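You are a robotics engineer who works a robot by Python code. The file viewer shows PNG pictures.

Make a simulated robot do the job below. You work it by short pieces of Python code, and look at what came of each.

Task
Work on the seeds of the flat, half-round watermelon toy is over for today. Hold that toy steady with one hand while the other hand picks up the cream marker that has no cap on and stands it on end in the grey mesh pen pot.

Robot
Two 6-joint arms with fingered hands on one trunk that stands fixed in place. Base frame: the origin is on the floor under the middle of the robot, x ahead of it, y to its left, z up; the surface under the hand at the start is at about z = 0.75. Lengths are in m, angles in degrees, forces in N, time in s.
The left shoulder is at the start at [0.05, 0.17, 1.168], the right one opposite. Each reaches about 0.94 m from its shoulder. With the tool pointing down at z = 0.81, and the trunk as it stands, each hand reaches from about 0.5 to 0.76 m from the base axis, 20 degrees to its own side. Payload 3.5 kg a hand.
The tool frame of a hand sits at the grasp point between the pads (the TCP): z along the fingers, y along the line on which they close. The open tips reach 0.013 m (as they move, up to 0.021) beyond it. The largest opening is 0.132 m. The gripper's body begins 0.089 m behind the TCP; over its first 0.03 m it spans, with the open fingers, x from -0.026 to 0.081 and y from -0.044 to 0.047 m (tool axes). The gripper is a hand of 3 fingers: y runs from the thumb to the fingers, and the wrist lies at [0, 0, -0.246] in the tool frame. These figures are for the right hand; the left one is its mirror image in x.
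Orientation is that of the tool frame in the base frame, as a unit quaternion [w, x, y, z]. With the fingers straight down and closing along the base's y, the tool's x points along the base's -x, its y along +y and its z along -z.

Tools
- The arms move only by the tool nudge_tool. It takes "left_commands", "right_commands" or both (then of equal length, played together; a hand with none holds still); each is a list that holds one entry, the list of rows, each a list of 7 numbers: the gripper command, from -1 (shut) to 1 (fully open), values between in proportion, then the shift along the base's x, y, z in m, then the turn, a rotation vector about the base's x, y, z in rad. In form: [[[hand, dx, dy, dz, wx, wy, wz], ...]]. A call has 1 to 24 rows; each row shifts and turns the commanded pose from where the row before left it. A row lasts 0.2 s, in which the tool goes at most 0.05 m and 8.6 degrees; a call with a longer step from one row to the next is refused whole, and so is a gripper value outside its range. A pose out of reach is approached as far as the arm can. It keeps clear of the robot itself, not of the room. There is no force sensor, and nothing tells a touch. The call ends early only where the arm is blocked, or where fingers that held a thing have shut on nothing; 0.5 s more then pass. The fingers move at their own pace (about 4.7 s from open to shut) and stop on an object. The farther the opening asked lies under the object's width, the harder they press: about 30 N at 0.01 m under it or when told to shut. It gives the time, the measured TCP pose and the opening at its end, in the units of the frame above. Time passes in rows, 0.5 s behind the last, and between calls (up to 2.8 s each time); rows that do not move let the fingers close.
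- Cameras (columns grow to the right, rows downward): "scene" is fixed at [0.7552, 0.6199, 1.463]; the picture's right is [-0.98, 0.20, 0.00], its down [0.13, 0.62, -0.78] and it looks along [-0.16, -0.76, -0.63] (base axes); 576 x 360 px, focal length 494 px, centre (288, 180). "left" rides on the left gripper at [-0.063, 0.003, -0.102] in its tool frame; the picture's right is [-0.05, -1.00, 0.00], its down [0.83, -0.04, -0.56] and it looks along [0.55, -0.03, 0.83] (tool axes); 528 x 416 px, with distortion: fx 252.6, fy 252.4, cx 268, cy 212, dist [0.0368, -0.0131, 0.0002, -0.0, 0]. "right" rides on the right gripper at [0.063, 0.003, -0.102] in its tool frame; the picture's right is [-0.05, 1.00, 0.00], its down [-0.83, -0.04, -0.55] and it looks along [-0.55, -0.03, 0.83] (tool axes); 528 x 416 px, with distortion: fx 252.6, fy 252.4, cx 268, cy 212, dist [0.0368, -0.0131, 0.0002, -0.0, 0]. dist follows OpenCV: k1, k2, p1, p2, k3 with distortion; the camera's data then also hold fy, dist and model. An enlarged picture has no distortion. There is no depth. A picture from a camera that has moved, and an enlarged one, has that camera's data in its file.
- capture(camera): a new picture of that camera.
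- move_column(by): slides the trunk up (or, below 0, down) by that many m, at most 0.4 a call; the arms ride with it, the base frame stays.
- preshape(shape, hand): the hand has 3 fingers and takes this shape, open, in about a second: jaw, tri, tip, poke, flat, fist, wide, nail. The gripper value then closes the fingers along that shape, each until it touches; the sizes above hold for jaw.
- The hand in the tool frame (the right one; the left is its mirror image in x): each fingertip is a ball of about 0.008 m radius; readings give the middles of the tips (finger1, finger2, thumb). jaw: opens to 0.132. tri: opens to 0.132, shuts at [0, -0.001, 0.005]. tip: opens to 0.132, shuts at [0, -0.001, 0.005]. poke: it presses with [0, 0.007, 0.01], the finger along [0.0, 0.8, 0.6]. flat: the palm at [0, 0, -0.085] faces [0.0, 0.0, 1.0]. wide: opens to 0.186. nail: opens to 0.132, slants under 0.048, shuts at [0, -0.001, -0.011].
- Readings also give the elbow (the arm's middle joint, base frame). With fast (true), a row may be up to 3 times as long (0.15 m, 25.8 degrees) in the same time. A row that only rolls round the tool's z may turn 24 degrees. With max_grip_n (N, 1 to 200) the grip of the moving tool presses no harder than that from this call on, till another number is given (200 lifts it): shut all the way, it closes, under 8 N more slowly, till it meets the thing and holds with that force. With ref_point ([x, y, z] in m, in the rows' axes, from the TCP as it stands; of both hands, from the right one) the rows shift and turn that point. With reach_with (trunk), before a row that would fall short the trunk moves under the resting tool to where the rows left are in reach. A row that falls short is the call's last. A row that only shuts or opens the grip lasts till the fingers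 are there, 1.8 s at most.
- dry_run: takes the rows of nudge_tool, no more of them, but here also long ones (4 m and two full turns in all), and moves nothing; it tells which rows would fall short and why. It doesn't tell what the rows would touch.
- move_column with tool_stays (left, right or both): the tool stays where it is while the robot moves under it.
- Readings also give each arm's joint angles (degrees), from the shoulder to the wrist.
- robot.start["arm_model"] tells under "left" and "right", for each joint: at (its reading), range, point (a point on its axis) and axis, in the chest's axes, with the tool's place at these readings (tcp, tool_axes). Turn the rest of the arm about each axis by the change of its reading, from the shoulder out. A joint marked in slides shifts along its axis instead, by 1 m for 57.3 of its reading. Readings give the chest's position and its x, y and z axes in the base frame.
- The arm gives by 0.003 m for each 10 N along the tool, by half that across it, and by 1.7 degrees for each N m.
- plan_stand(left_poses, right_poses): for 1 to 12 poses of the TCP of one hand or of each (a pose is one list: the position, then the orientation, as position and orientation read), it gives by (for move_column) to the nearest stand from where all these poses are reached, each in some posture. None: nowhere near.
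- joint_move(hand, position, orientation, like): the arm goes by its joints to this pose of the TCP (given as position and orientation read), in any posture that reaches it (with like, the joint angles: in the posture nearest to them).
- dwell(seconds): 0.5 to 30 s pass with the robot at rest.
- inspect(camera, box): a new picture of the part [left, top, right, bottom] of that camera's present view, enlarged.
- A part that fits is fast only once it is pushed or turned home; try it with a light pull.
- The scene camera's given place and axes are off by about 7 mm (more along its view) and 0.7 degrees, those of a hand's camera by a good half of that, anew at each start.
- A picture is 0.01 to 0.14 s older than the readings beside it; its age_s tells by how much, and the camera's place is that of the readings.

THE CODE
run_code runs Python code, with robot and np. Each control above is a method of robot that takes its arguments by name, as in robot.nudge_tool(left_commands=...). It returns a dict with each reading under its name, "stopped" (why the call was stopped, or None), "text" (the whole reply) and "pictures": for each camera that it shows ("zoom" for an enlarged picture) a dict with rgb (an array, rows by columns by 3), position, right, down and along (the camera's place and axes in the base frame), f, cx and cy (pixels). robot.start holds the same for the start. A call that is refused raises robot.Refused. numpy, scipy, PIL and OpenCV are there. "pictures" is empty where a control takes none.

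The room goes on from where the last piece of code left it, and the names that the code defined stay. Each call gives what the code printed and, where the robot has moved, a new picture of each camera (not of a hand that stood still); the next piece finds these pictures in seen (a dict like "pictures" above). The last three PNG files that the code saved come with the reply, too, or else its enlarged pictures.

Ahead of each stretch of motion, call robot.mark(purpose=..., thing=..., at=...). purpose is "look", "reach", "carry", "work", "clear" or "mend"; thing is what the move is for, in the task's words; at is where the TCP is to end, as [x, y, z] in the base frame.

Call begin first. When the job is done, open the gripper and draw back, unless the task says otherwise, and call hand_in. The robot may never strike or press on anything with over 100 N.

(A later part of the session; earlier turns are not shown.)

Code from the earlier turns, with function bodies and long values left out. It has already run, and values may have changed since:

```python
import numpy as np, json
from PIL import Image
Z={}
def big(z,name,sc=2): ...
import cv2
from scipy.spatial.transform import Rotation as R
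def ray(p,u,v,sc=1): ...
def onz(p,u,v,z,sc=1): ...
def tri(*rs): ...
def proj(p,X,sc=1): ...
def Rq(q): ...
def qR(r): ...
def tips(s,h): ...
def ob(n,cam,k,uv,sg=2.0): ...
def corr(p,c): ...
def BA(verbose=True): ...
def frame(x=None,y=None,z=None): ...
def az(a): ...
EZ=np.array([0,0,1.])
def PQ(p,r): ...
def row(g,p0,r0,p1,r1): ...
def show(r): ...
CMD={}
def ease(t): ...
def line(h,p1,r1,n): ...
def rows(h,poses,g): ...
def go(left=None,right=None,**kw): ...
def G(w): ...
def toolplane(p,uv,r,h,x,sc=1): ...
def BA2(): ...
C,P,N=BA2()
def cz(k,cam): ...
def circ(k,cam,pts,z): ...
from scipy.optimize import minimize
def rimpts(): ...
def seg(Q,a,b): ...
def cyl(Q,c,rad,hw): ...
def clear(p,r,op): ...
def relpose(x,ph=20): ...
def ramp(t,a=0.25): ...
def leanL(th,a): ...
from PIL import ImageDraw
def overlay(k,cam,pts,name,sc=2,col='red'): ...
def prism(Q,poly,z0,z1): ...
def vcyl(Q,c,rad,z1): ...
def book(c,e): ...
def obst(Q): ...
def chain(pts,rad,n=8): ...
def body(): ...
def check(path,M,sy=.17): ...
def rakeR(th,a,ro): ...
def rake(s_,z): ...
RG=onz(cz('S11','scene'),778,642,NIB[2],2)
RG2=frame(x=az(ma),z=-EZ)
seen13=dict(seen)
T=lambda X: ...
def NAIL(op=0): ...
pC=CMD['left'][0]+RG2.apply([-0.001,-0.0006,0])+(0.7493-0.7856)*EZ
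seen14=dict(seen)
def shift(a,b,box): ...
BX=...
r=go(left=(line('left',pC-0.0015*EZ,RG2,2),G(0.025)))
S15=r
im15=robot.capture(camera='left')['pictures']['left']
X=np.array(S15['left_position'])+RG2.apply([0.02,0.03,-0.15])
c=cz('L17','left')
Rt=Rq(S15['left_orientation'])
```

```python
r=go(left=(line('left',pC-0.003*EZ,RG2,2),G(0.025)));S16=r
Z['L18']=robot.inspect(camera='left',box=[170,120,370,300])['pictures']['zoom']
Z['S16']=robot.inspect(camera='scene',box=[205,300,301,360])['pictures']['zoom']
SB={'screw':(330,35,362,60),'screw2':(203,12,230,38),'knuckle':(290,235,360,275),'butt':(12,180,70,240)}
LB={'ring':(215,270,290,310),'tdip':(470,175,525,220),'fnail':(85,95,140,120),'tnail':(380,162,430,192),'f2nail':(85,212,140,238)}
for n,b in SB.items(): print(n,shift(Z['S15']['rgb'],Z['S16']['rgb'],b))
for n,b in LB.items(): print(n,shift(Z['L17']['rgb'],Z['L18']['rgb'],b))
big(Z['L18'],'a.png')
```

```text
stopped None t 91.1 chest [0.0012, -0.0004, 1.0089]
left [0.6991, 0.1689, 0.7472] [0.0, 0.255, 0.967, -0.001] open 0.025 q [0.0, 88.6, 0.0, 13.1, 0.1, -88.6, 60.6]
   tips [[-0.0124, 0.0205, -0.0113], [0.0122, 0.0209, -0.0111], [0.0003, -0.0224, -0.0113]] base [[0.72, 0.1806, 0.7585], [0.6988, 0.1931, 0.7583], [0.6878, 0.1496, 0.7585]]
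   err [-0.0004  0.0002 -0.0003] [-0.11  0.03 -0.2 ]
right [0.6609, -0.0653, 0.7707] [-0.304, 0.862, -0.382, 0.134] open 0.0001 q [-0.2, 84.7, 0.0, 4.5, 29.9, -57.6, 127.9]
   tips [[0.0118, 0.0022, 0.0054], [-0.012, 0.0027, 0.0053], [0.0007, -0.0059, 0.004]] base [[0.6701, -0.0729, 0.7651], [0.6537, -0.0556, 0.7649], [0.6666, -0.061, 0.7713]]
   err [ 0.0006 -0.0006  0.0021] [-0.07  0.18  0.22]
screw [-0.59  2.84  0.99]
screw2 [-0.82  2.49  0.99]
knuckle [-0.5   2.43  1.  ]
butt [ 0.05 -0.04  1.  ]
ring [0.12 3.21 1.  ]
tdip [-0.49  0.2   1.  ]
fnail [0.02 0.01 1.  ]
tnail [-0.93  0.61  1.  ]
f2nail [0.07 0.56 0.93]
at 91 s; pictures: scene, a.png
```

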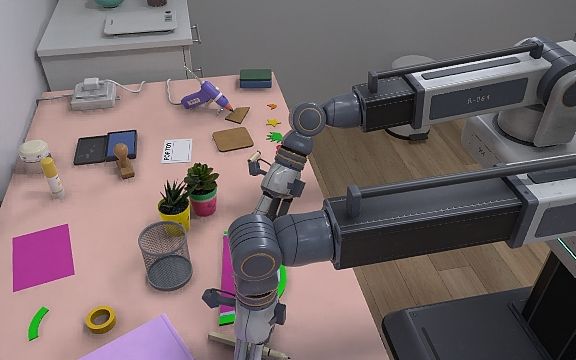

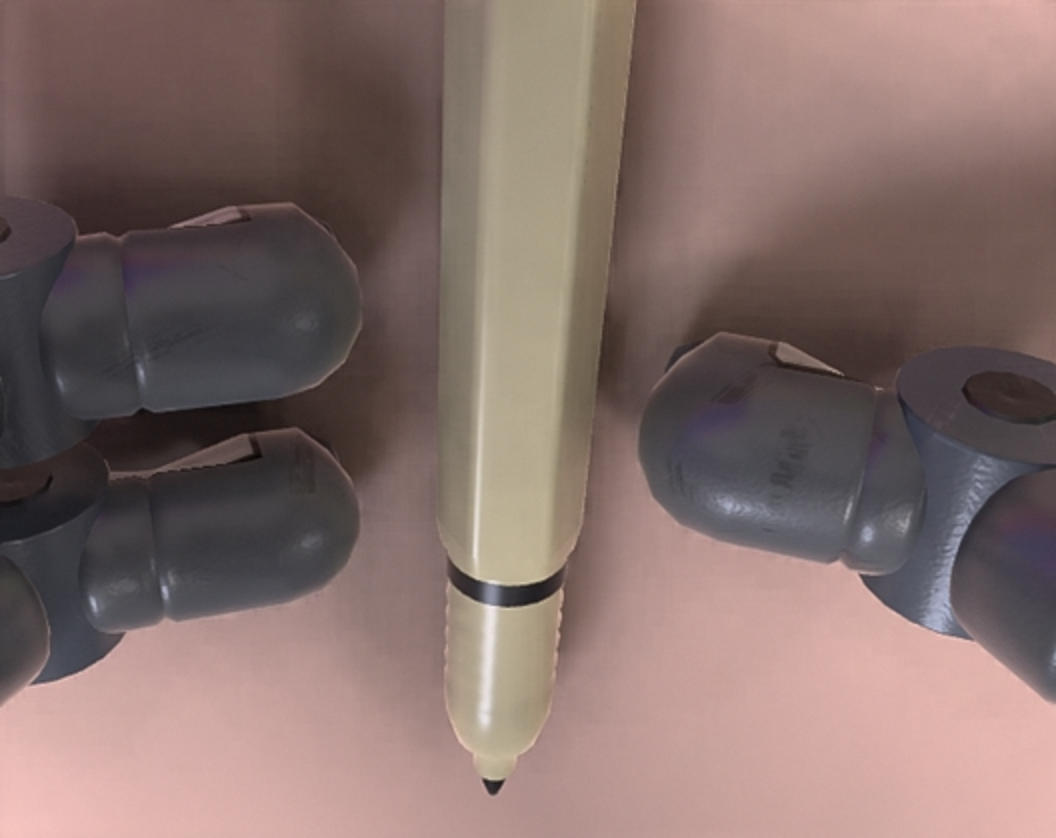

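```python
pD=pC-0.0034*EZ
r=go(left=([(pD,RG2)]*3,-1),max_grip_n=5);S17=r
Z['L19']=robot.inspect(camera='left',box=[170,120,370,300])['pictures']['zoom']
Z['S17']=robot.inspect(camera='scene',box=[205,300,301,360])['pictures']['zoom']
big(Z['L19'],'a.png');big(Z['S17'],'b.png')
```

```text
stopped None t 95.2 chest [0.0012, -0.0004, 1.0089]
left [0.6994, 0.169, 0.747] [0.001, 0.255, 0.967, 0.0] open 0.0112 q [-0.1, 88.6, 0.0, 13.1, 0.0, -88.5, 60.6]
   tips [[-0.0115, 0.0132, -0.0107], [0.0117, 0.0112, -0.011], [-0.0005, -0.0148, -0.0126]] base [[0.7159, 0.1748, 0.7577], [0.6947, 0.1845, 0.758], [0.6925, 0.1559, 0.7596]]
   err [-0.0001  0.0003 -0.0001] [-0.03 -0.11 -0.2 ]
right [0.6609, -0.0653, 0.7707] [-0.304, 0.862, -0.382, 0.134] open 0.0001 q [-0.2, 84.7, 0.0, 4.5, 29.9, -57.7, 127.9]
   tips [[0.0118, 0.0022, 0.0054], [-0.0125, 0.0015, 0.0051], [0.0007, -0.0059, 0.004]] base [[0.6701, -0.0729, 0.7651], [0.654, -0.0547, 0.7658], [0.6666, -0.061, 0.7713]]
   err [ 0.0006 -0.0006  0.0021] [-0.07  0.18  0.22]
at 96 s; pictures: scene, left, a.png, b.png
```

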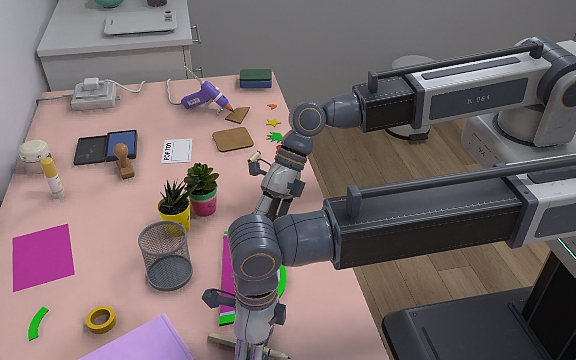

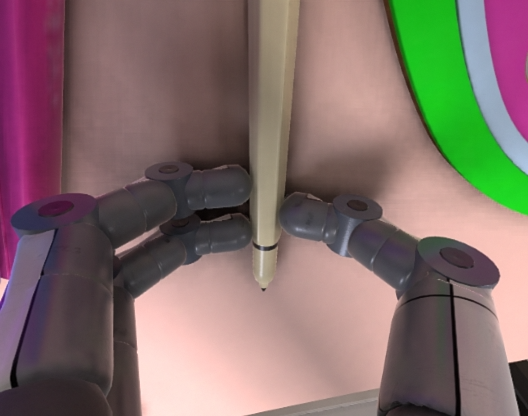

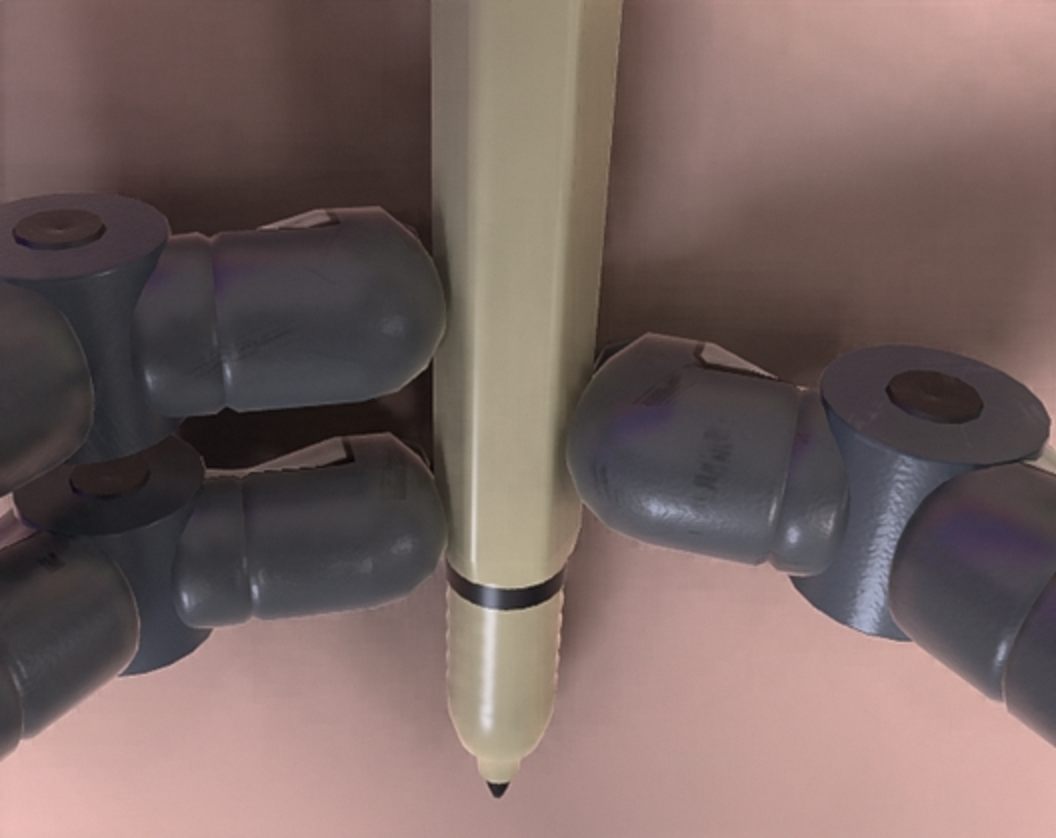

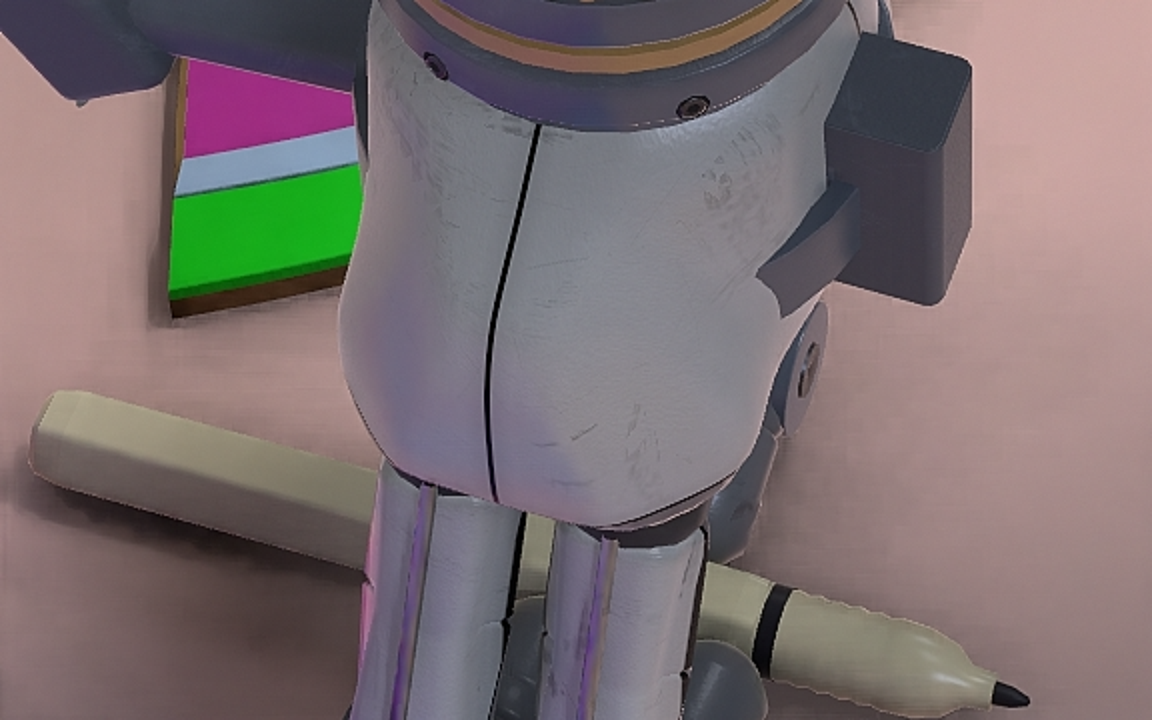

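```python
robot.mark(purpose='carry',thing='cream marker with no cap, to the grey mesh pen pot',at=[0.86,-0.035,0.862])
seen17=dict(seen)
r=go(left=([(pD+h*EZ,RG2) for h in (.003,.009,.016,.02)],-1));S18=r
Z['L20']=robot.inspect(camera='left',box=[170,120,370,300])['pictures']['zoom']
LB={'ring':(225,278,282,318),'nib':(232,375,268,405),'tdip':(430,175,510,220),'fdip':(0,100,75,135)}
print({n:shift(Z['L19']['rgb'],Z['L20']['rgb'],b) for n,b in LB.items()})
r=robot.dwell(seconds=2.5);print(r['clock'],r['left_opening'],r['left_fingertips'])
Z['L21']=robot.inspect(camera='left',box=[170,120,370,300])['pictures']['zoom']
print({n:shift(Z['L20']['rgb'],Z['L21']['rgb'],b) for n,b in LB.items()})
big(Z['L20'],'a.png');big(Z['L21'],'b.png')
```

```text
stopped None t 97.2 chest [0.0014, -0.0004, 1.0089]
left [0.6989, 0.1696, 0.7658] [0.0, 0.255, 0.967, -0.001] open 0.0108 q [-0.1, 90.3, 0.0, 13.1, 0.0, -90.2, 60.6]
   tips [[-0.0112, 0.0126, -0.0123], [0.0117, 0.0112, -0.011], [-0.0005, -0.0148, -0.0126]] base [[0.7149, 0.1751, 0.7781], [0.6942, 0.1851, 0.7768], [0.692, 0.1565, 0.7784]]
   err [-0.0006  0.0009 -0.0013] [-0.11  0.03 -0.2 ]
right [0.6609, -0.0653, 0.7706] [-0.304, 0.862, -0.382, 0.134] open 0.0001 q [-0.2, 84.7, 0.0, 4.5, 29.9, -57.7, 127.9]
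   tips [[0.0118, 0.0022, 0.0054], [-0.0125, 0.0015, 0.0051], [0.0007, -0.0059, 0.004]] base [[0.6701, -0.0729, 0.765], [0.654, -0.0547, 0.7657], [0.6666, -0.061, 0.7712]]
   err [ 0.0006 -0.0006  0.002 ] [-0.07  0.18  0.22]
{'ring': array([ 1.86, -1.27,  0.99]), 'nib': array([ 1.41, -1.86,  0.98]), 'tdip': array([0.45, 0.49, 0.89]), 'fdip': array([1.35, 0.85, 0.86])}
100.0 0.0108 [[-0.0112, 0.0126, -0.0123], [0.0117, 0.0112, -0.011], [-0.0005, -0.0148, -0.0126]]
{'ring': array([-0.01, -0.02,  1.  ]), 'nib': array([0.01, 0.01, 1.  ]), 'tdip': array([0.17, 0.19, 1.  ]), 'fdip': array([-0.07,  0.2 ,  0.99])}
at 100 s; pictures: scene, left, a.png, b.png
```

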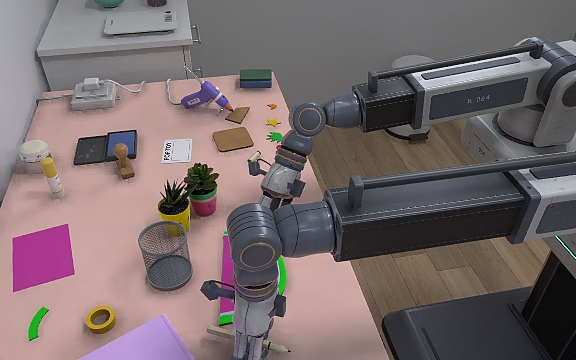

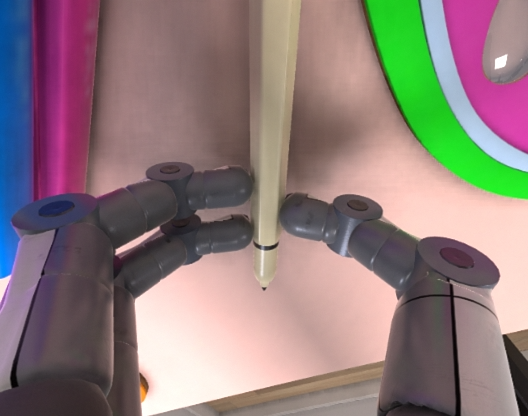

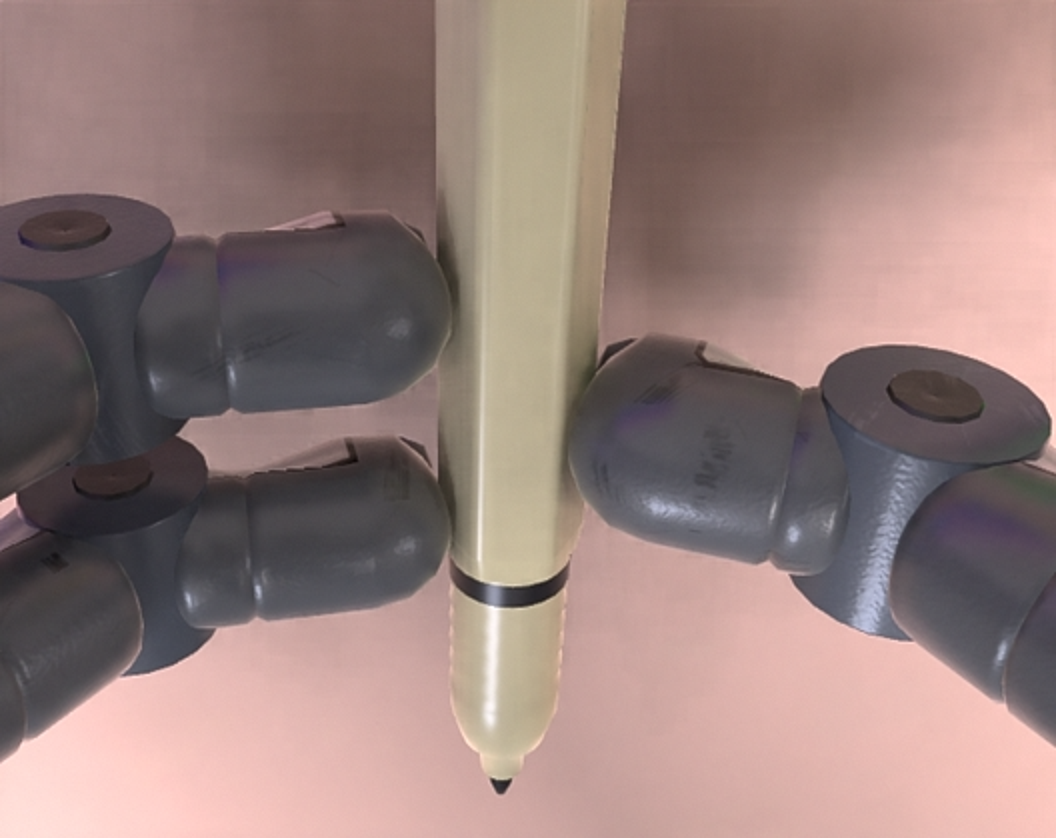

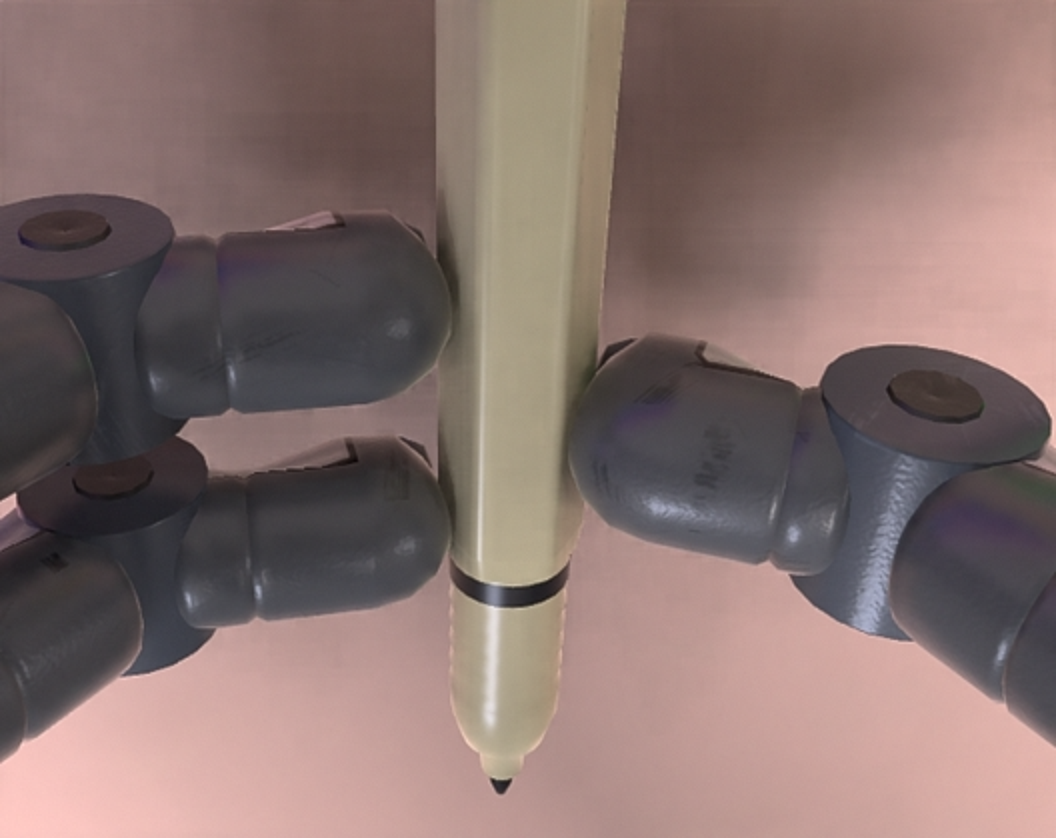

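```python
Z['S18']=robot.inspect(camera='scene',box=[200,300,296,360])['pictures']['zoom']
nibT=np.array([0.053,-0.002,-0.0095]);buttT=np.array([-0.087,0.001,-0.0095])
POT=np.array([0.835,-0.0235])
def clear(p,r,op):
    Q=r.inv().apply(rimpts()-p);out=[];o=op-0.008
    for ch,hw in ((np.array([[-.012,.0207+o,-.0115],[-.012,.0383+o,-.023],[-.012,.053+.65*o,-.0516],[-.012,.026,-.089]]),.010),(np.array([[0,-.0224-o,-.012],[0,-.040-o,-.0206],[0,-.055-.65*o,-.0496],[0,-.028,-.089]]),.011)):
        out+=[seg(Q,ch[0],ch[1])-.0085,seg(Q,ch[1],ch[2])-.0095,seg(Q,ch[2],ch[3])-.011,cyl(Q,ch[1],.0085,hw),cyl(Q,ch[2],.0095,hw+.001)]
    D=np.abs(Q-[0,0,-.125])-[.028,.047,.04];out.append(np.linalg.norm(np.maximum(D,0),axis=1).min())
    D=np.abs(Q-[-.066,0,-.113])-[.02,.017,.018];out.append(np.linalg.norm(np.maximum(D,0),axis=1).min())
    cam=r.apply([[-.072,y,-.097] for y in (-.011,.017)])+p
    out.append(vcyl(cam,POT,.0415,.848).min()-.005)
    return min(out)-0.002
for flmax in (14,17,20,24):
    best=None
    for x0 in ([12,5,0,0,20],[10,10,0,0,20],[15,0,0,0,20],[5,12,0,0,20]):
        o=minimize(lambda x:x[4],x0,method='SLSQP',bounds=[(5,30),(-20,20),(-25,25),(-25,25),(0,40)],constraints=[dict(type='ineq',fun=lambda x:1000*min(clear(*relpose(x,-28)[:2],op) for op in (0,.003,.006))-3),dict(type='ineq',fun=lambda x:(lambda q:q[3]-q[2]-0)(relpose(x,-28))),dict(type='ineq',fun=lambda x:flmax-relpose(x,-28)[3])])
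        if o.success and (best is None or o.fun<best.fun): best=o
    if best is not None:
        q=relpose(best.x,-28);print(flmax,best.x.round(1),q[0],np.round(q[2:],1))
overlay('S18','scene',Rq(S18['left_orientation']).apply([nibT,buttT])+S18['left_position'],'a.png')
```

```text
14 [11.7  6.5 -1.8 12.6 20.6] [ 0.8681 -0.0146  0.8586] [14. 14.]
17 [11.9  6.4 -2.  12.7 20.6] [ 0.8681 -0.0146  0.8586] [14.1 14.1]
20 [ 12.4 -17.   -1.    2.8   1.5] [ 0.8479 -0.055   0.837 ] [20. 20.]
24 [ 15.2 -20.   -4.   10.2   0. ] [ 0.8499 -0.0525  0.8332] [24. 24.]
at 102 s; pictures: a.png
```

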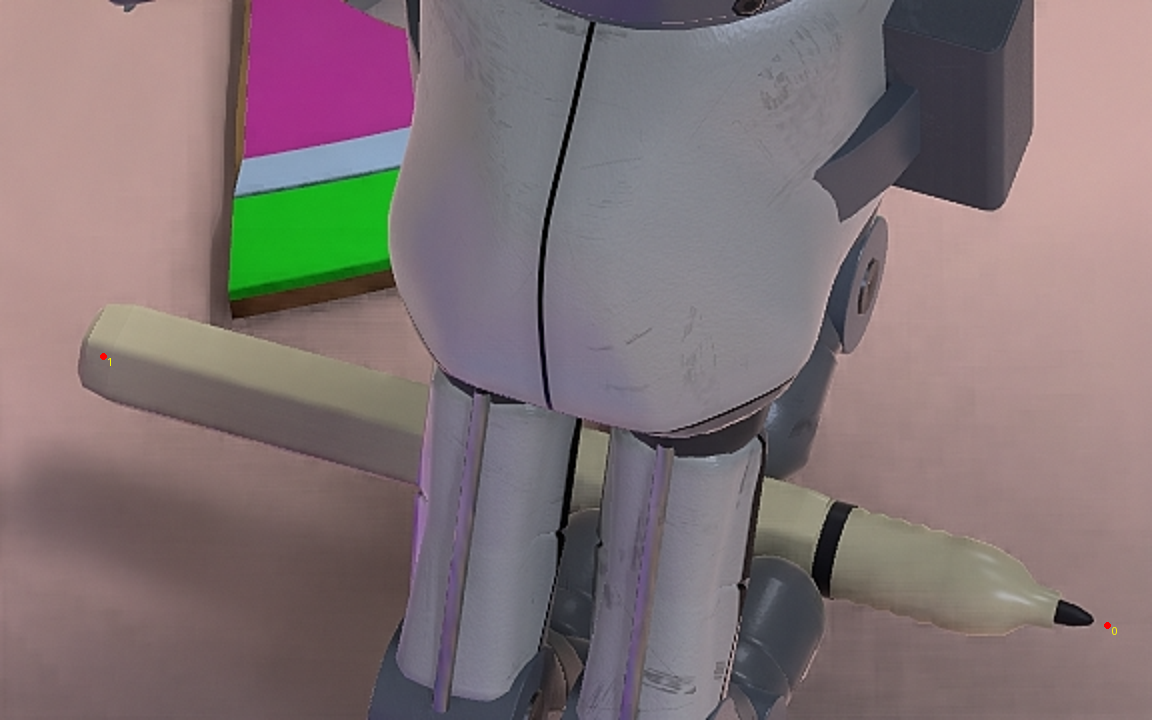

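```python
PH=-27
XR=[10,4,5,7,23.5]
pR,RR,ln,fl=relpose(XR,PH);print(pR,ln,fl,[round(clear(pR,RR,op),4) for op in (0,.006,.01)])
pO=pR+0.092*EZ
p0,r0=CMD['left']
zf=RR.apply(EZ);axs=np.cross(-EZ,zf);sw=axs/np.linalg.norm(axs)*np.arccos(-zf[2])
tw=(R.from_rotvec(sw).inv()*RR*r0.inv()).as_rotvec()[2]
if tw>0: tw-=2*np.pi
print(np.degrees(tw),np.degrees(np.linalg.norm(sw)))
n=42;carry=[]
for i in range(1,n+1):
    t=i/n
    r_=R.from_rotvec(sw*ramp((t-0.3)/0.55,0.3))*R.from_rotvec(EZ*tw*ramp((t-0.03)/0.72,0.18))*r0
    u=ease((t-0.42)/0.58)
    carry.append((p0+(pO-p0)*np.array([u,u,ramp(t/0.82,0.2)]),r_))
MK=chain([buttT,nibT],[.0072],20)
print(check(carry,NAIL(-.008)),check(carry,MK))
rw=rows('left',carry,-1)[0];print('max turn',max(np.degrees(np.linalg.norm(x[4:])) for x in rw),max(np.linalg.norm(x[1:4]) for x in rw))
JAW=np.r_[body()*[-1,1,1,1],*[chain([(x,.003,.004),(x,.021,-.014),(x,.036,-.0435),(x,.026,-.089)],[.0085,.0105,.0115]) for x in (-.012,.012)],chain([(0,-.006,.003),(0,-.016,-.018),(0,-.038,-.043),(0,-.028,-.089)],[.01,.012,.014])]
RHP=Rq(S18['right_orientation']).apply(JAW[:,:3])+S18['right_position']
from scipy.spatial.distance import cdist
def hh(path,M): return min((cdist(r_.apply(M[:,:3])+p,RHP)-M[:,3:4]-JAW[:,3]).min() for p,r_ in path)
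print('hand-hand',hh(carry+[(pR,RR)],NAIL(-.008)),check([(pR,RR)],NAIL(-.008)))
d=robot.dry_run(left_commands=rows('left',carry[1::2]+[(pR,RR)],-1))['text'];print(d)
for p,r_ in carry[3::4]: print(p.round(3),(p+r_.apply(buttT)).round(3),(p+r_.apply([0,0,-.246])).round(3))
```

```text
[ 0.8676 -0.0243  0.8624] 11.271618348206447 13.887688210697718 [np.float64(0.0025), np.float64(0.0026), np.float64(0.0016)]
-173.65585792276 80.00000000000001
({'pot': 0.0636, 'books': 0.0325, 'tape': 0.1923, 'toy': 0.041, 'table': 0.018}, 0.6524) ({'pot': 0.0155, 'books': 0.0369, 'tape': 0.1446, 'toy': 0.0228, 'table': 0.0181}, 0.6524)
max turn 8.572677945747563 0.017280453391631326
hand-hand 0.07522234664614229 ({'pot': -0.003, 'books': 0.0719, 'tape': 0.1116, 'toy': 0.0399, 'table': 0.0457}, 0.616)
every row is in reach
left fingertips at the last pose, as now bent (base frame): [[0.851, -0.03, 0.851], [0.856, -0.029, 0.875], [0.865, -0.006, 0.861]]
[0.7   0.169 0.775] [0.772 0.121 0.784] [0.7   0.169 1.021]
[0.7   0.169 0.798] [0.747 0.096 0.808] [0.7   0.169 1.044]
[0.7   0.169 0.825] [0.707 0.082 0.835] [0.7   0.169 1.071]
[0.7   0.169 0.852] [0.665 0.089 0.862] [0.684 0.177 1.098]
[0.703 0.164 0.88 ] [0.635 0.11  0.877] [0.63  0.202 1.112]
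[0.726 0.138 0.907] [0.649 0.117 0.871] [0.588 0.209 1.097]
[0.764 0.095 0.934] [0.709 0.101 0.866] [0.576 0.19  1.06 ]
[0.807 0.045 0.951] [0.776 0.053 0.87 ] [0.595 0.153 1.015]
[0.844 0.003 0.954] [0.819 0.008 0.871] [0.628 0.113 0.997]
[ 0.865 -0.021  0.954] [ 0.84  -0.016  0.871] [0.649 0.089 0.997]
at 104 s; pictures: scene
```

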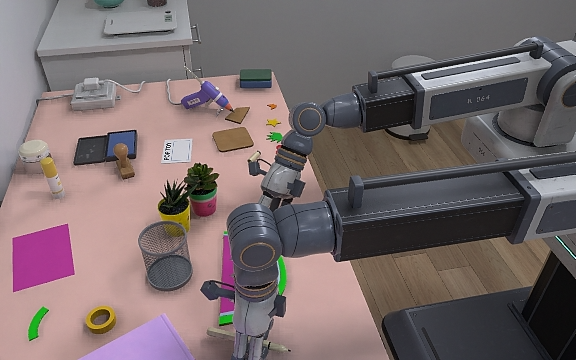

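```python
n=44;carry=[]
for i in range(1,n+1):
    t=i/n
    r_=R.from_rotvec(sw*ramp((t-0.3)/0.55,0.3))*R.from_rotvec(EZ*tw*ramp((t-0.03)/0.72,0.18))*r0
    u=ease((t-0.42)/0.58)
    carry.append((p0+(pO+0.002*EZ-p0)*np.array([u,u,ramp(t/0.82,0.2)]),r_))
robot.mark(purpose='carry',thing='cream marker with no cap, to the grey mesh pen pot',at=list(map(float,pR)))
r=go(left=(carry[:24],-1))
Z['L22']=robot.inspect(camera='left',box=[170,120,370,300])['pictures']['zoom']
sh=shift(Z['L21']['rgb'],Z['L22']['rgb'],(230,280,280,312));print('ring shift',sh)
ok=r['stopped'] is None and r['left_opening']>0.0095 and sh is not None and abs(sh[1])<2
big(Z['L22'],'a.png')
if ok:
    r=go(left=(carry[24:],-1));S19=r
    Z['L23']=robot.inspect(camera='left',box=[170,120,370,300])['pictures']['zoom']
    print('ring shift',shift(Z['L21']['rgb'],Z['L23']['rgb'],(230,280,280,312)))
    Z['S19']=robot.inspect(camera='scene',box=[85,150,215,295])['pictures']['zoom']
    big(Z['L23'],'b.png');overlay('S19','scene',Rq(r['left_orientation']).apply([nibT,buttT])+r['left_position'],'c.png')
```

```text
stopped None t 109.6 chest [0.0013, -0.0003, 1.0089]
left [0.7188, 0.1473, 0.8986] [0.173, 0.945, 0.147, 0.237] open 0.0081 q [4.2, 99.9, 0.0, 7.7, 17.9, -70.8, -78.0]
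   tips [[-0.0123, 0.0118, -0.0105], [0.0123, 0.0121, -0.0102], [-0.0007, -0.0141, -0.0123]] base [[0.7055, 0.135, 0.9071], [0.7265, 0.1435, 0.9167], [0.7093, 0.1629, 0.9029]]
   err [ 0.0006  0.     -0.0023] [-0.05 -0.26 -0.4 ]
right [0.6608, -0.0653, 0.7705] [-0.304, 0.862, -0.382, 0.134] open 0.0001 q [-0.2, 84.7, 0.0, 4.5, 29.9, -57.6, 127.9]
   tips [[0.012, 0.0021, 0.0046], [-0.0122, 0.0011, 0.0038], [0.0007, -0.0059, 0.004]] base [[0.6698, -0.0733, 0.7656], [0.6537, -0.0552, 0.7669], [0.6665, -0.061, 0.7711]]
   err [ 0.0005 -0.0006  0.0019] [-0.07  0.18  0.22]
ring shift [-1.05 -4.91  0.86]
at 110 s; pictures: scene, left, a.png
```

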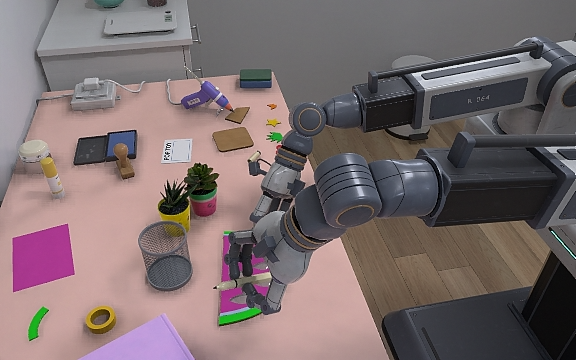

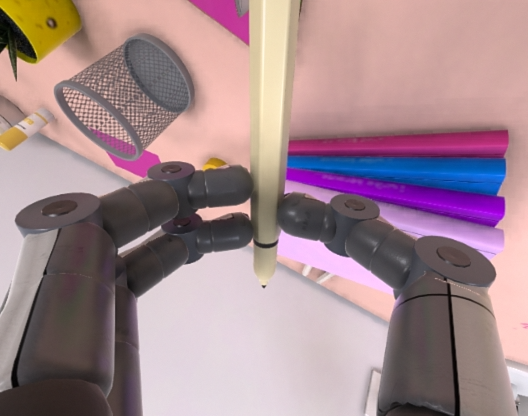

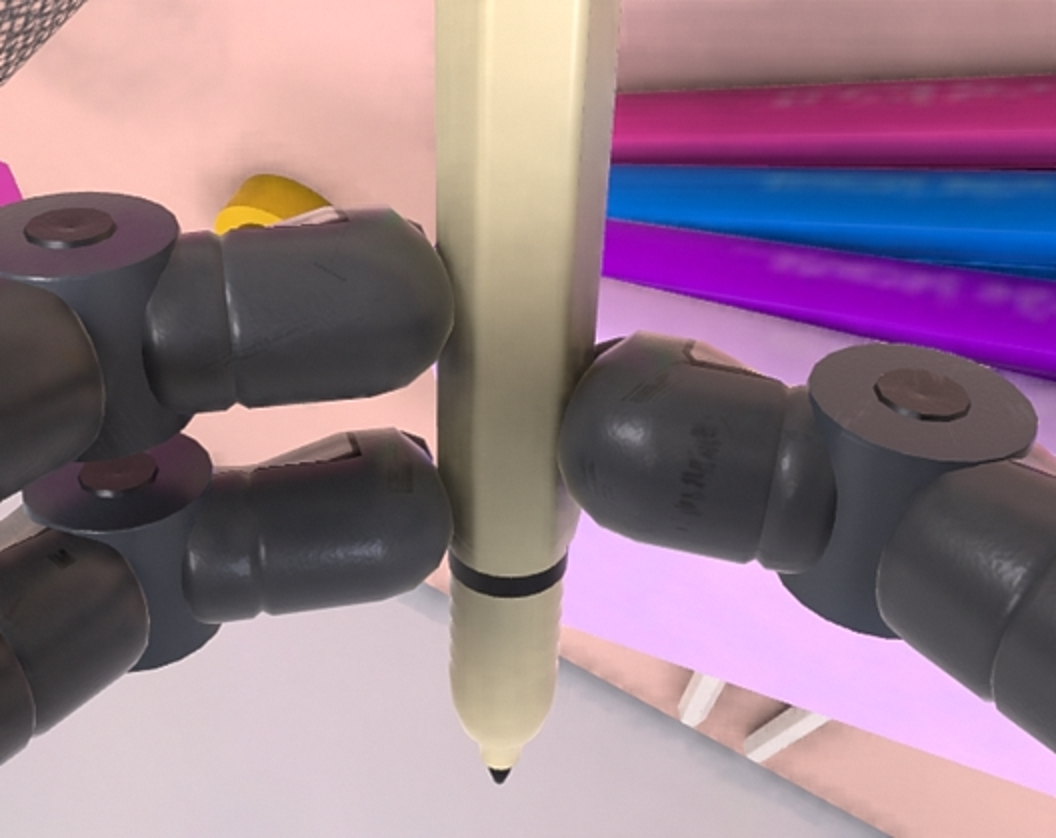

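```python
pM=CMD['left'][0];pT=pO+0.002*EZ;path=[]
for i in range(1,25):
    r_=carry[min(23+i,43)][1]
    u=ramp(i/17,0.35)
    p=pM+(pT-pM)*np.array([u,u,ease(i/9)])-0.078*EZ*ramp((i-15)/9,0.35)
    path.append((p,r_))
c1,c2=check(path,NAIL(-.008)),check(path,MK);print(c1,c2,hh(path,NAIL(-.008)))
d=robot.dry_run(left_commands=rows('left',path,-1))['text'];print(d)
if 'every row is in reach' in d and c2[0]['pot']>-0.06:
    mr=min(cdist(r_.apply(MK[:,:3])+p,rimpts()).min() for p,r_ in path)-0.009;print('marker-rim',mr)
    if mr>0.007 and c1[0]['pot']>0.008:
        r=go(left=(path,-1));S19=r
        Z['L23']=robot.inspect(camera='left',box=[170,120,370,300])['pictures']['zoom']
        print('ring shift',shift(Z['L22']['rgb'],Z['L23']['rgb'],(230,275,280,307)))
        Z['S19']=robot.inspect(camera='scene',box=[110,185,215,295])['pictures']['zoom']
        big(Z['L23'],'b.png');overlay('S19','scene',Rq(r['left_orientation']).apply([nibT,buttT])+r['left_position'],'c.png')
```

```text
({'pot': 0.013, 'books': 0.0789, 'tape': 0.1246, 'toy': 0.0558, 'table': 0.0617}, 0.6135) ({'pot': -0.0401, 'books': 0.0922, 'tape': 0.1071, 'toy': 0.1013, 'table': 0.0357}, 0.6135) 0.08321430750211987
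every row is in reach
left fingertips at the last pose, as now bent (base frame): [[0.851, -0.028, 0.868], [0.856, -0.029, 0.891], [0.864, -0.006, 0.878]]
marker-rim 0.011937994346557049
stopped None t 117.2 chest [0.0014, -0.0005, 1.0089]
left [0.8673, -0.0229, 0.876] [0.171, 0.75, -0.153, 0.621] open 0.0077 q [-7.9, 81.6, 0.0, 11.0, 84.1, -18.8, -173.2]
   tips [[-0.0122, 0.0114, -0.0114], [0.0124, 0.0111, -0.0114], [-0.0007, -0.0141, -0.0123]] base [[0.85, -0.0278, 0.8667], [0.8546, -0.028, 0.8909], [0.8626, -0.0048, 0.8765]]
   err [-0.0003  0.0014 -0.0024] [ 0.05 -0.2   0.05]
right [0.6608, -0.0653, 0.7705] [-0.304, 0.862, -0.382, 0.134] open 0.0001 q [-0.2, 84.7, 0.0, 4.5, 29.9, -57.6, 127.9]
   tips [[0.012, 0.0021, 0.0046], [-0.0122, 0.0011, 0.0038], [0.0007, -0.0059, 0.004]] base [[0.6698, -0.0733, 0.7656], [0.6537, -0.0552, 0.7669], [0.6665, -0.061, 0.7711]]
   err [ 0.0005 -0.0006  0.0019] [-0.07  0.18  0.22]
ring shift None
at 118 s; pictures: scene, left, b.png, c.png
```

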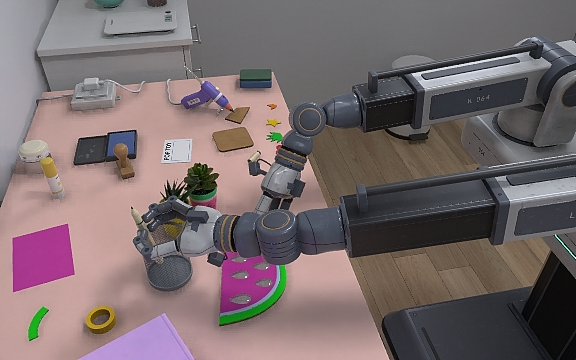

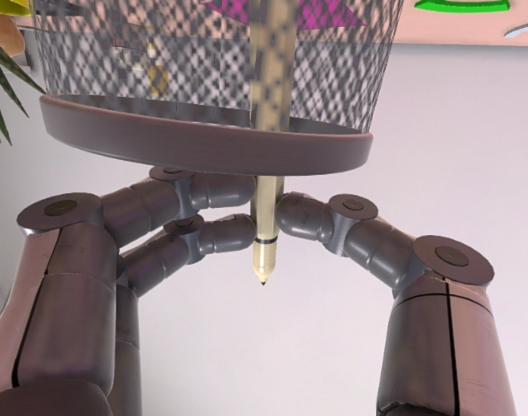

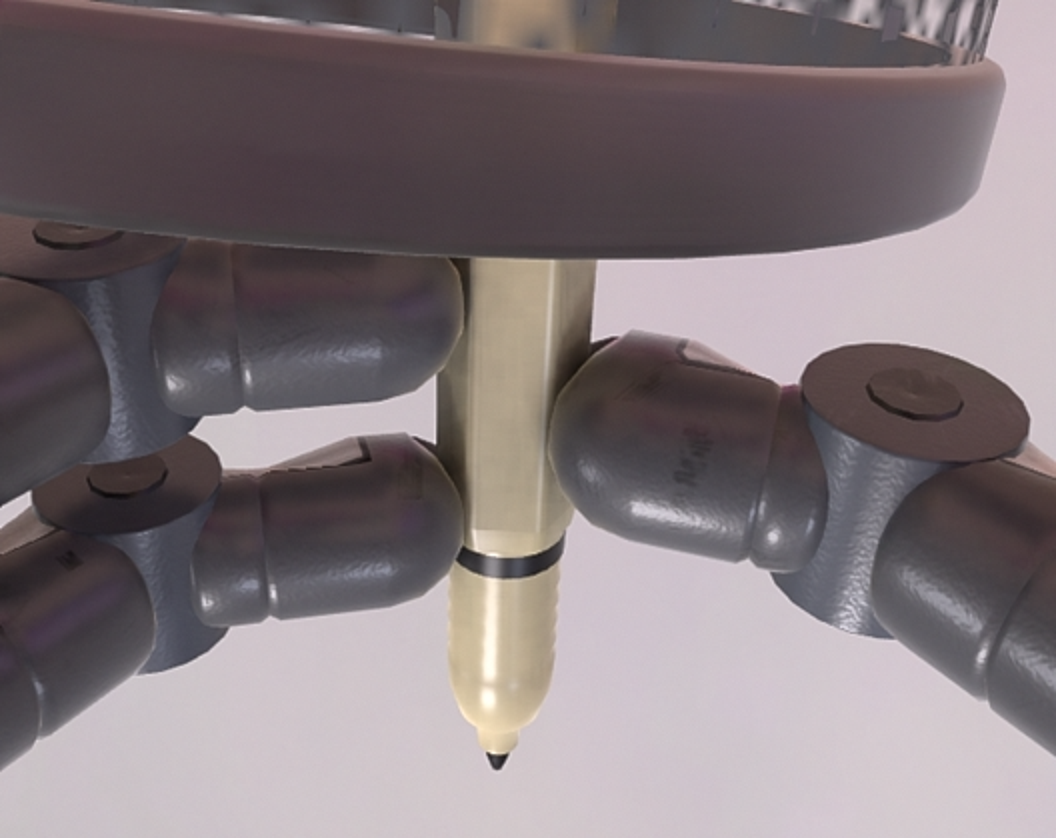

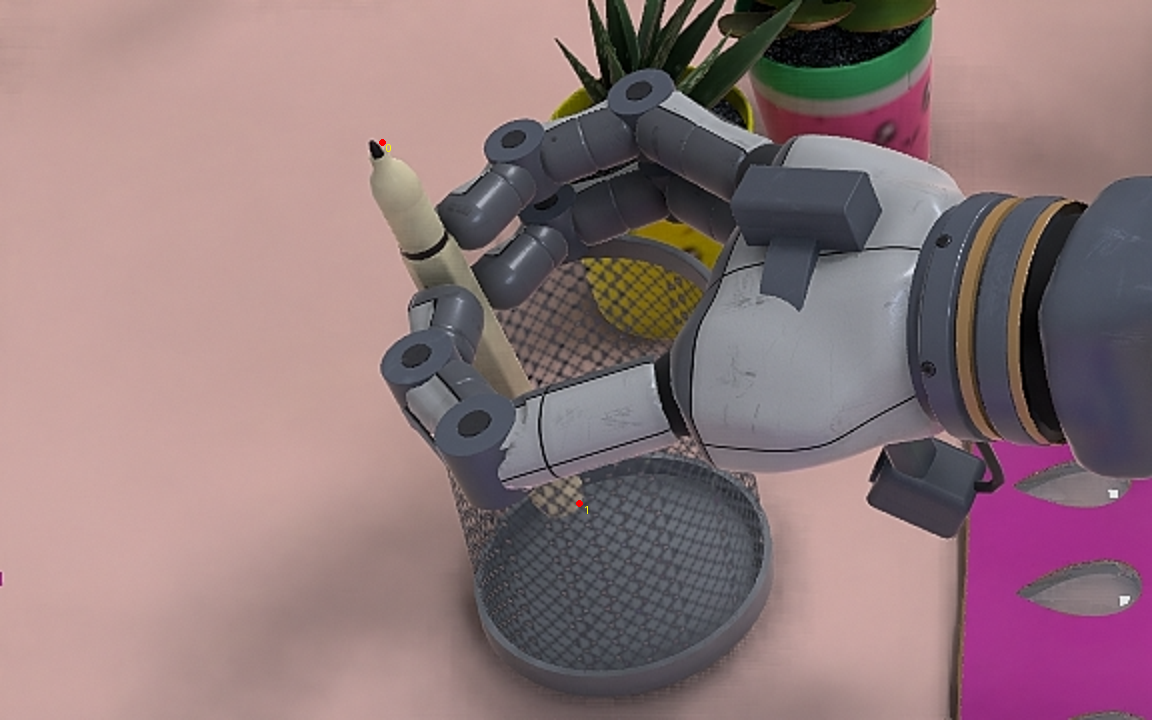

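```python
seen19=dict(seen);Rt=Rq(S19['left_orientation']);T=lambda X:Rt.inv().apply(X-S19['left_position'])
nb=tri(ray(cz('L23','left'),497,770,2),ray(cz('S19','scene'),374,140,2));print('nib',nb,T(nb[0]))
rg=tri(ray(cz('L23','left'),506,548,2),ray(cz('S19','scene'),424,243,2));print('ring',rg,T(rg[0]))
o,d=ray(cz('S19','scene'),558,497,2);ts=np.linspace(.8,1.05,2501);X=o+ts[:,None]*d;e=abs(np.linalg.norm(X-nb[0],axis=1)-0.140)+(X[:,2]>.85);bt=X[np.argmin(e)];print('butt',bt,T(bt))
pl=corr(seen19['left'],C['left'])
im=Image.fromarray(seen19['left']['rgb']).resize((1056,832),Image.BICUBIC);dr=ImageDraw.Draw(im)
for u,v in proj(pl,rimpts()[::3]+[0,0,.002],2): dr.ellipse([u-2,v-2,u+2,v+2],fill='red')
im.save('a.png')
nibT=np.array([0.053,-0.002,-0.0055]);buttT=np.array([-0.087,0.0,-0.0035])
for XR in ([12.5,5,2,7,23],[12.5,5,2,9,22],[13,5.5,0,9,22],[13,5.5,1,8,23]):
    q=relpose(XR,PH);print(XR,q[0],np.round(q[2:],1),[round(clear(q[0],q[1],op),4) for op in (-.002,.003,.008)])
```

```text
nib (array([ 0.8723, -0.0183,  0.929 ]), [0.0012000754885284905, 0.001200075488528562]) [ 0.0529 -0.0028 -0.0068]
ring (array([ 0.8657, -0.0173,  0.8951]), [0.00017418197654854706, 0.00017418197654838096]) [ 0.0184 -0.0031 -0.0071]
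butt [ 0.8486 -0.0228  0.7911] [-0.0869  0.0026 -0.002 ]
[12.5, 5, 2, 7, 23] [ 0.8632 -0.0215  0.8622] [13.  15.4] [np.float64(0.0042), np.float64(0.005), np.float64(0.0046)]
[12.5, 5, 2, 9, 22] [ 0.8641 -0.0197  0.8612] [13.  14.6] [np.float64(0.0036), np.float64(0.0041), np.float64(0.0044)]
[13, 5.5, 0, 9, 22] [ 0.8633 -0.0184  0.861 ] [13.7 15.5] [np.float64(0.0035), np.float64(0.0047), np.float64(0.005)]
[13, 5.5, 1, 8, 23] [ 0.8637 -0.0198  0.862 ] [13.7 15.4] [np.float64(0.0043), np.float64(0.0054), np.float64(0.0061)]
at 118 s; pictures: a.png
```

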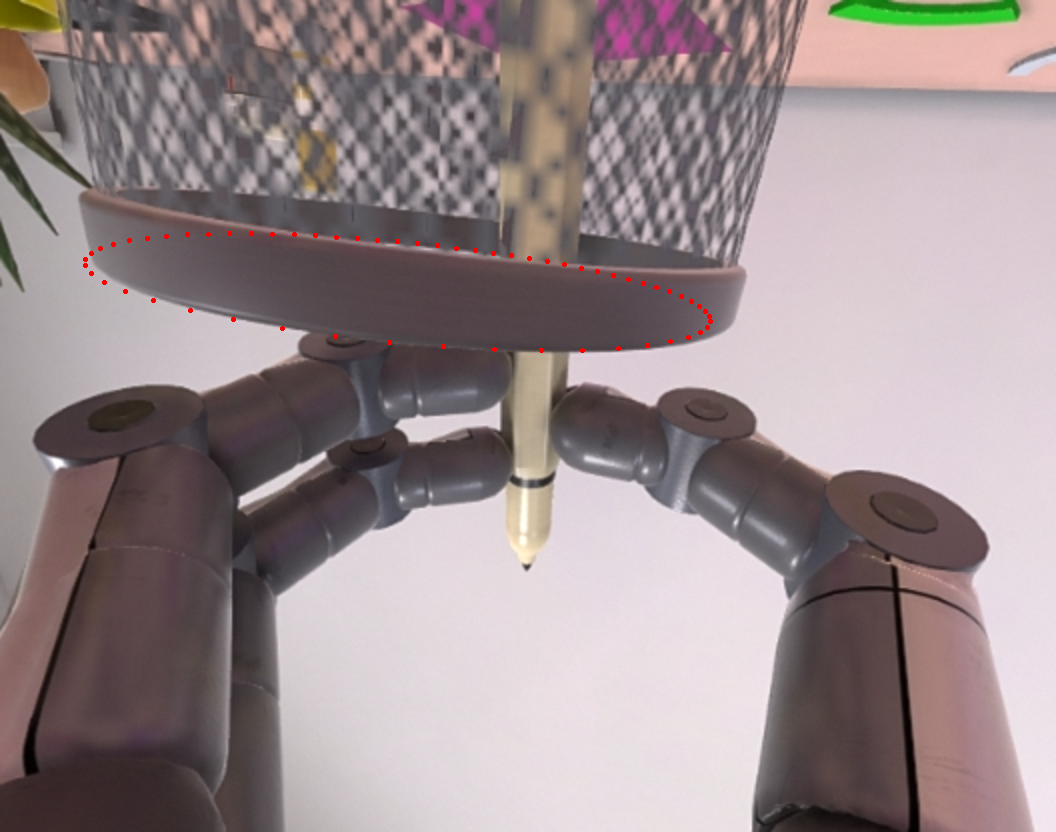

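```python
pR,RR,ln,fl=relpose([13,5,1,8,21.5],PH);print(pR,[round(clear(pR,RR,op),4) for op in (-.002,.003,.008)])
OFF=np.array([-0.0003,0.001,-0.0022])
path=line('left',pR-OFF,RR,4);path+=[path[-1]]*2
g=[-1]*5+[G(0.028)]
d=robot.dry_run(left_commands=rows('left',path,g))['text'];print(d)
if 'every row is in reach' in d:
    robot.mark(purpose='carry',thing='cream marker with no cap: stand it in the grey mesh pen pot',at=list(map(float,pR)))
    r=go(left=(path,g));S20=r
    Z['S20']=robot.inspect(camera='scene',box=[110,185,215,295])['pictures']['zoom']
    Z['R17']=robot.inspect(camera='right',box=[0,0,140,110])['pictures']['zoom']
    big(Z['S20'],'a.png');big(Z['R17'],'b.png')
```

```text
[ 0.8634 -0.0205  0.8606] [np.float64(0.0029), np.float64(0.0038), np.float64(0.0043)]
every row is in reach
left fingertips at the last pose, as now bent (base frame): [[0.847, -0.026, 0.853], [0.852, -0.026, 0.876], [0.86, -0.003, 0.863]]
stopped None t 122.0 chest [0.0014, -0.0005, 1.0089]
left [0.8638, -0.0214, 0.8604] [0.172, 0.767, -0.152, 0.599] open 0.0275 q [-7.8, 81.4, 0.0, 11.0, 75.8, -19.4, -164.6]
   tips [[-0.0115, 0.0218, -0.0109], [0.0118, 0.0217, -0.0111], [0.0002, -0.0229, -0.0119]] base [[0.8421, -0.0357, 0.8534], [0.8474, -0.0362, 0.8761], [0.8636, 0.0044, 0.8614]]
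   err [ 0.0001  0.0001 -0.0024] [ 0.11 -0.18 -0.27]
right [0.6607, -0.0653, 0.7705] [-0.304, 0.862, -0.382, 0.134] open 0.0001 q [-0.2, 84.7, 0.0, 4.5, 29.9, -57.6, 127.9]
   tips [[0.012, 0.0021, 0.0046], [-0.0122, 0.0011, 0.0038], [0.0007, -0.0059, 0.004]] base [[0.6697, -0.0733, 0.7656], [0.6536, -0.0552, 0.7669], [0.6664, -0.061, 0.7711]]
   err [ 0.0004 -0.0006  0.0019] [-0.07  0.18  0.22]
at 122 s; pictures: scene, left, a.png, b.png
```

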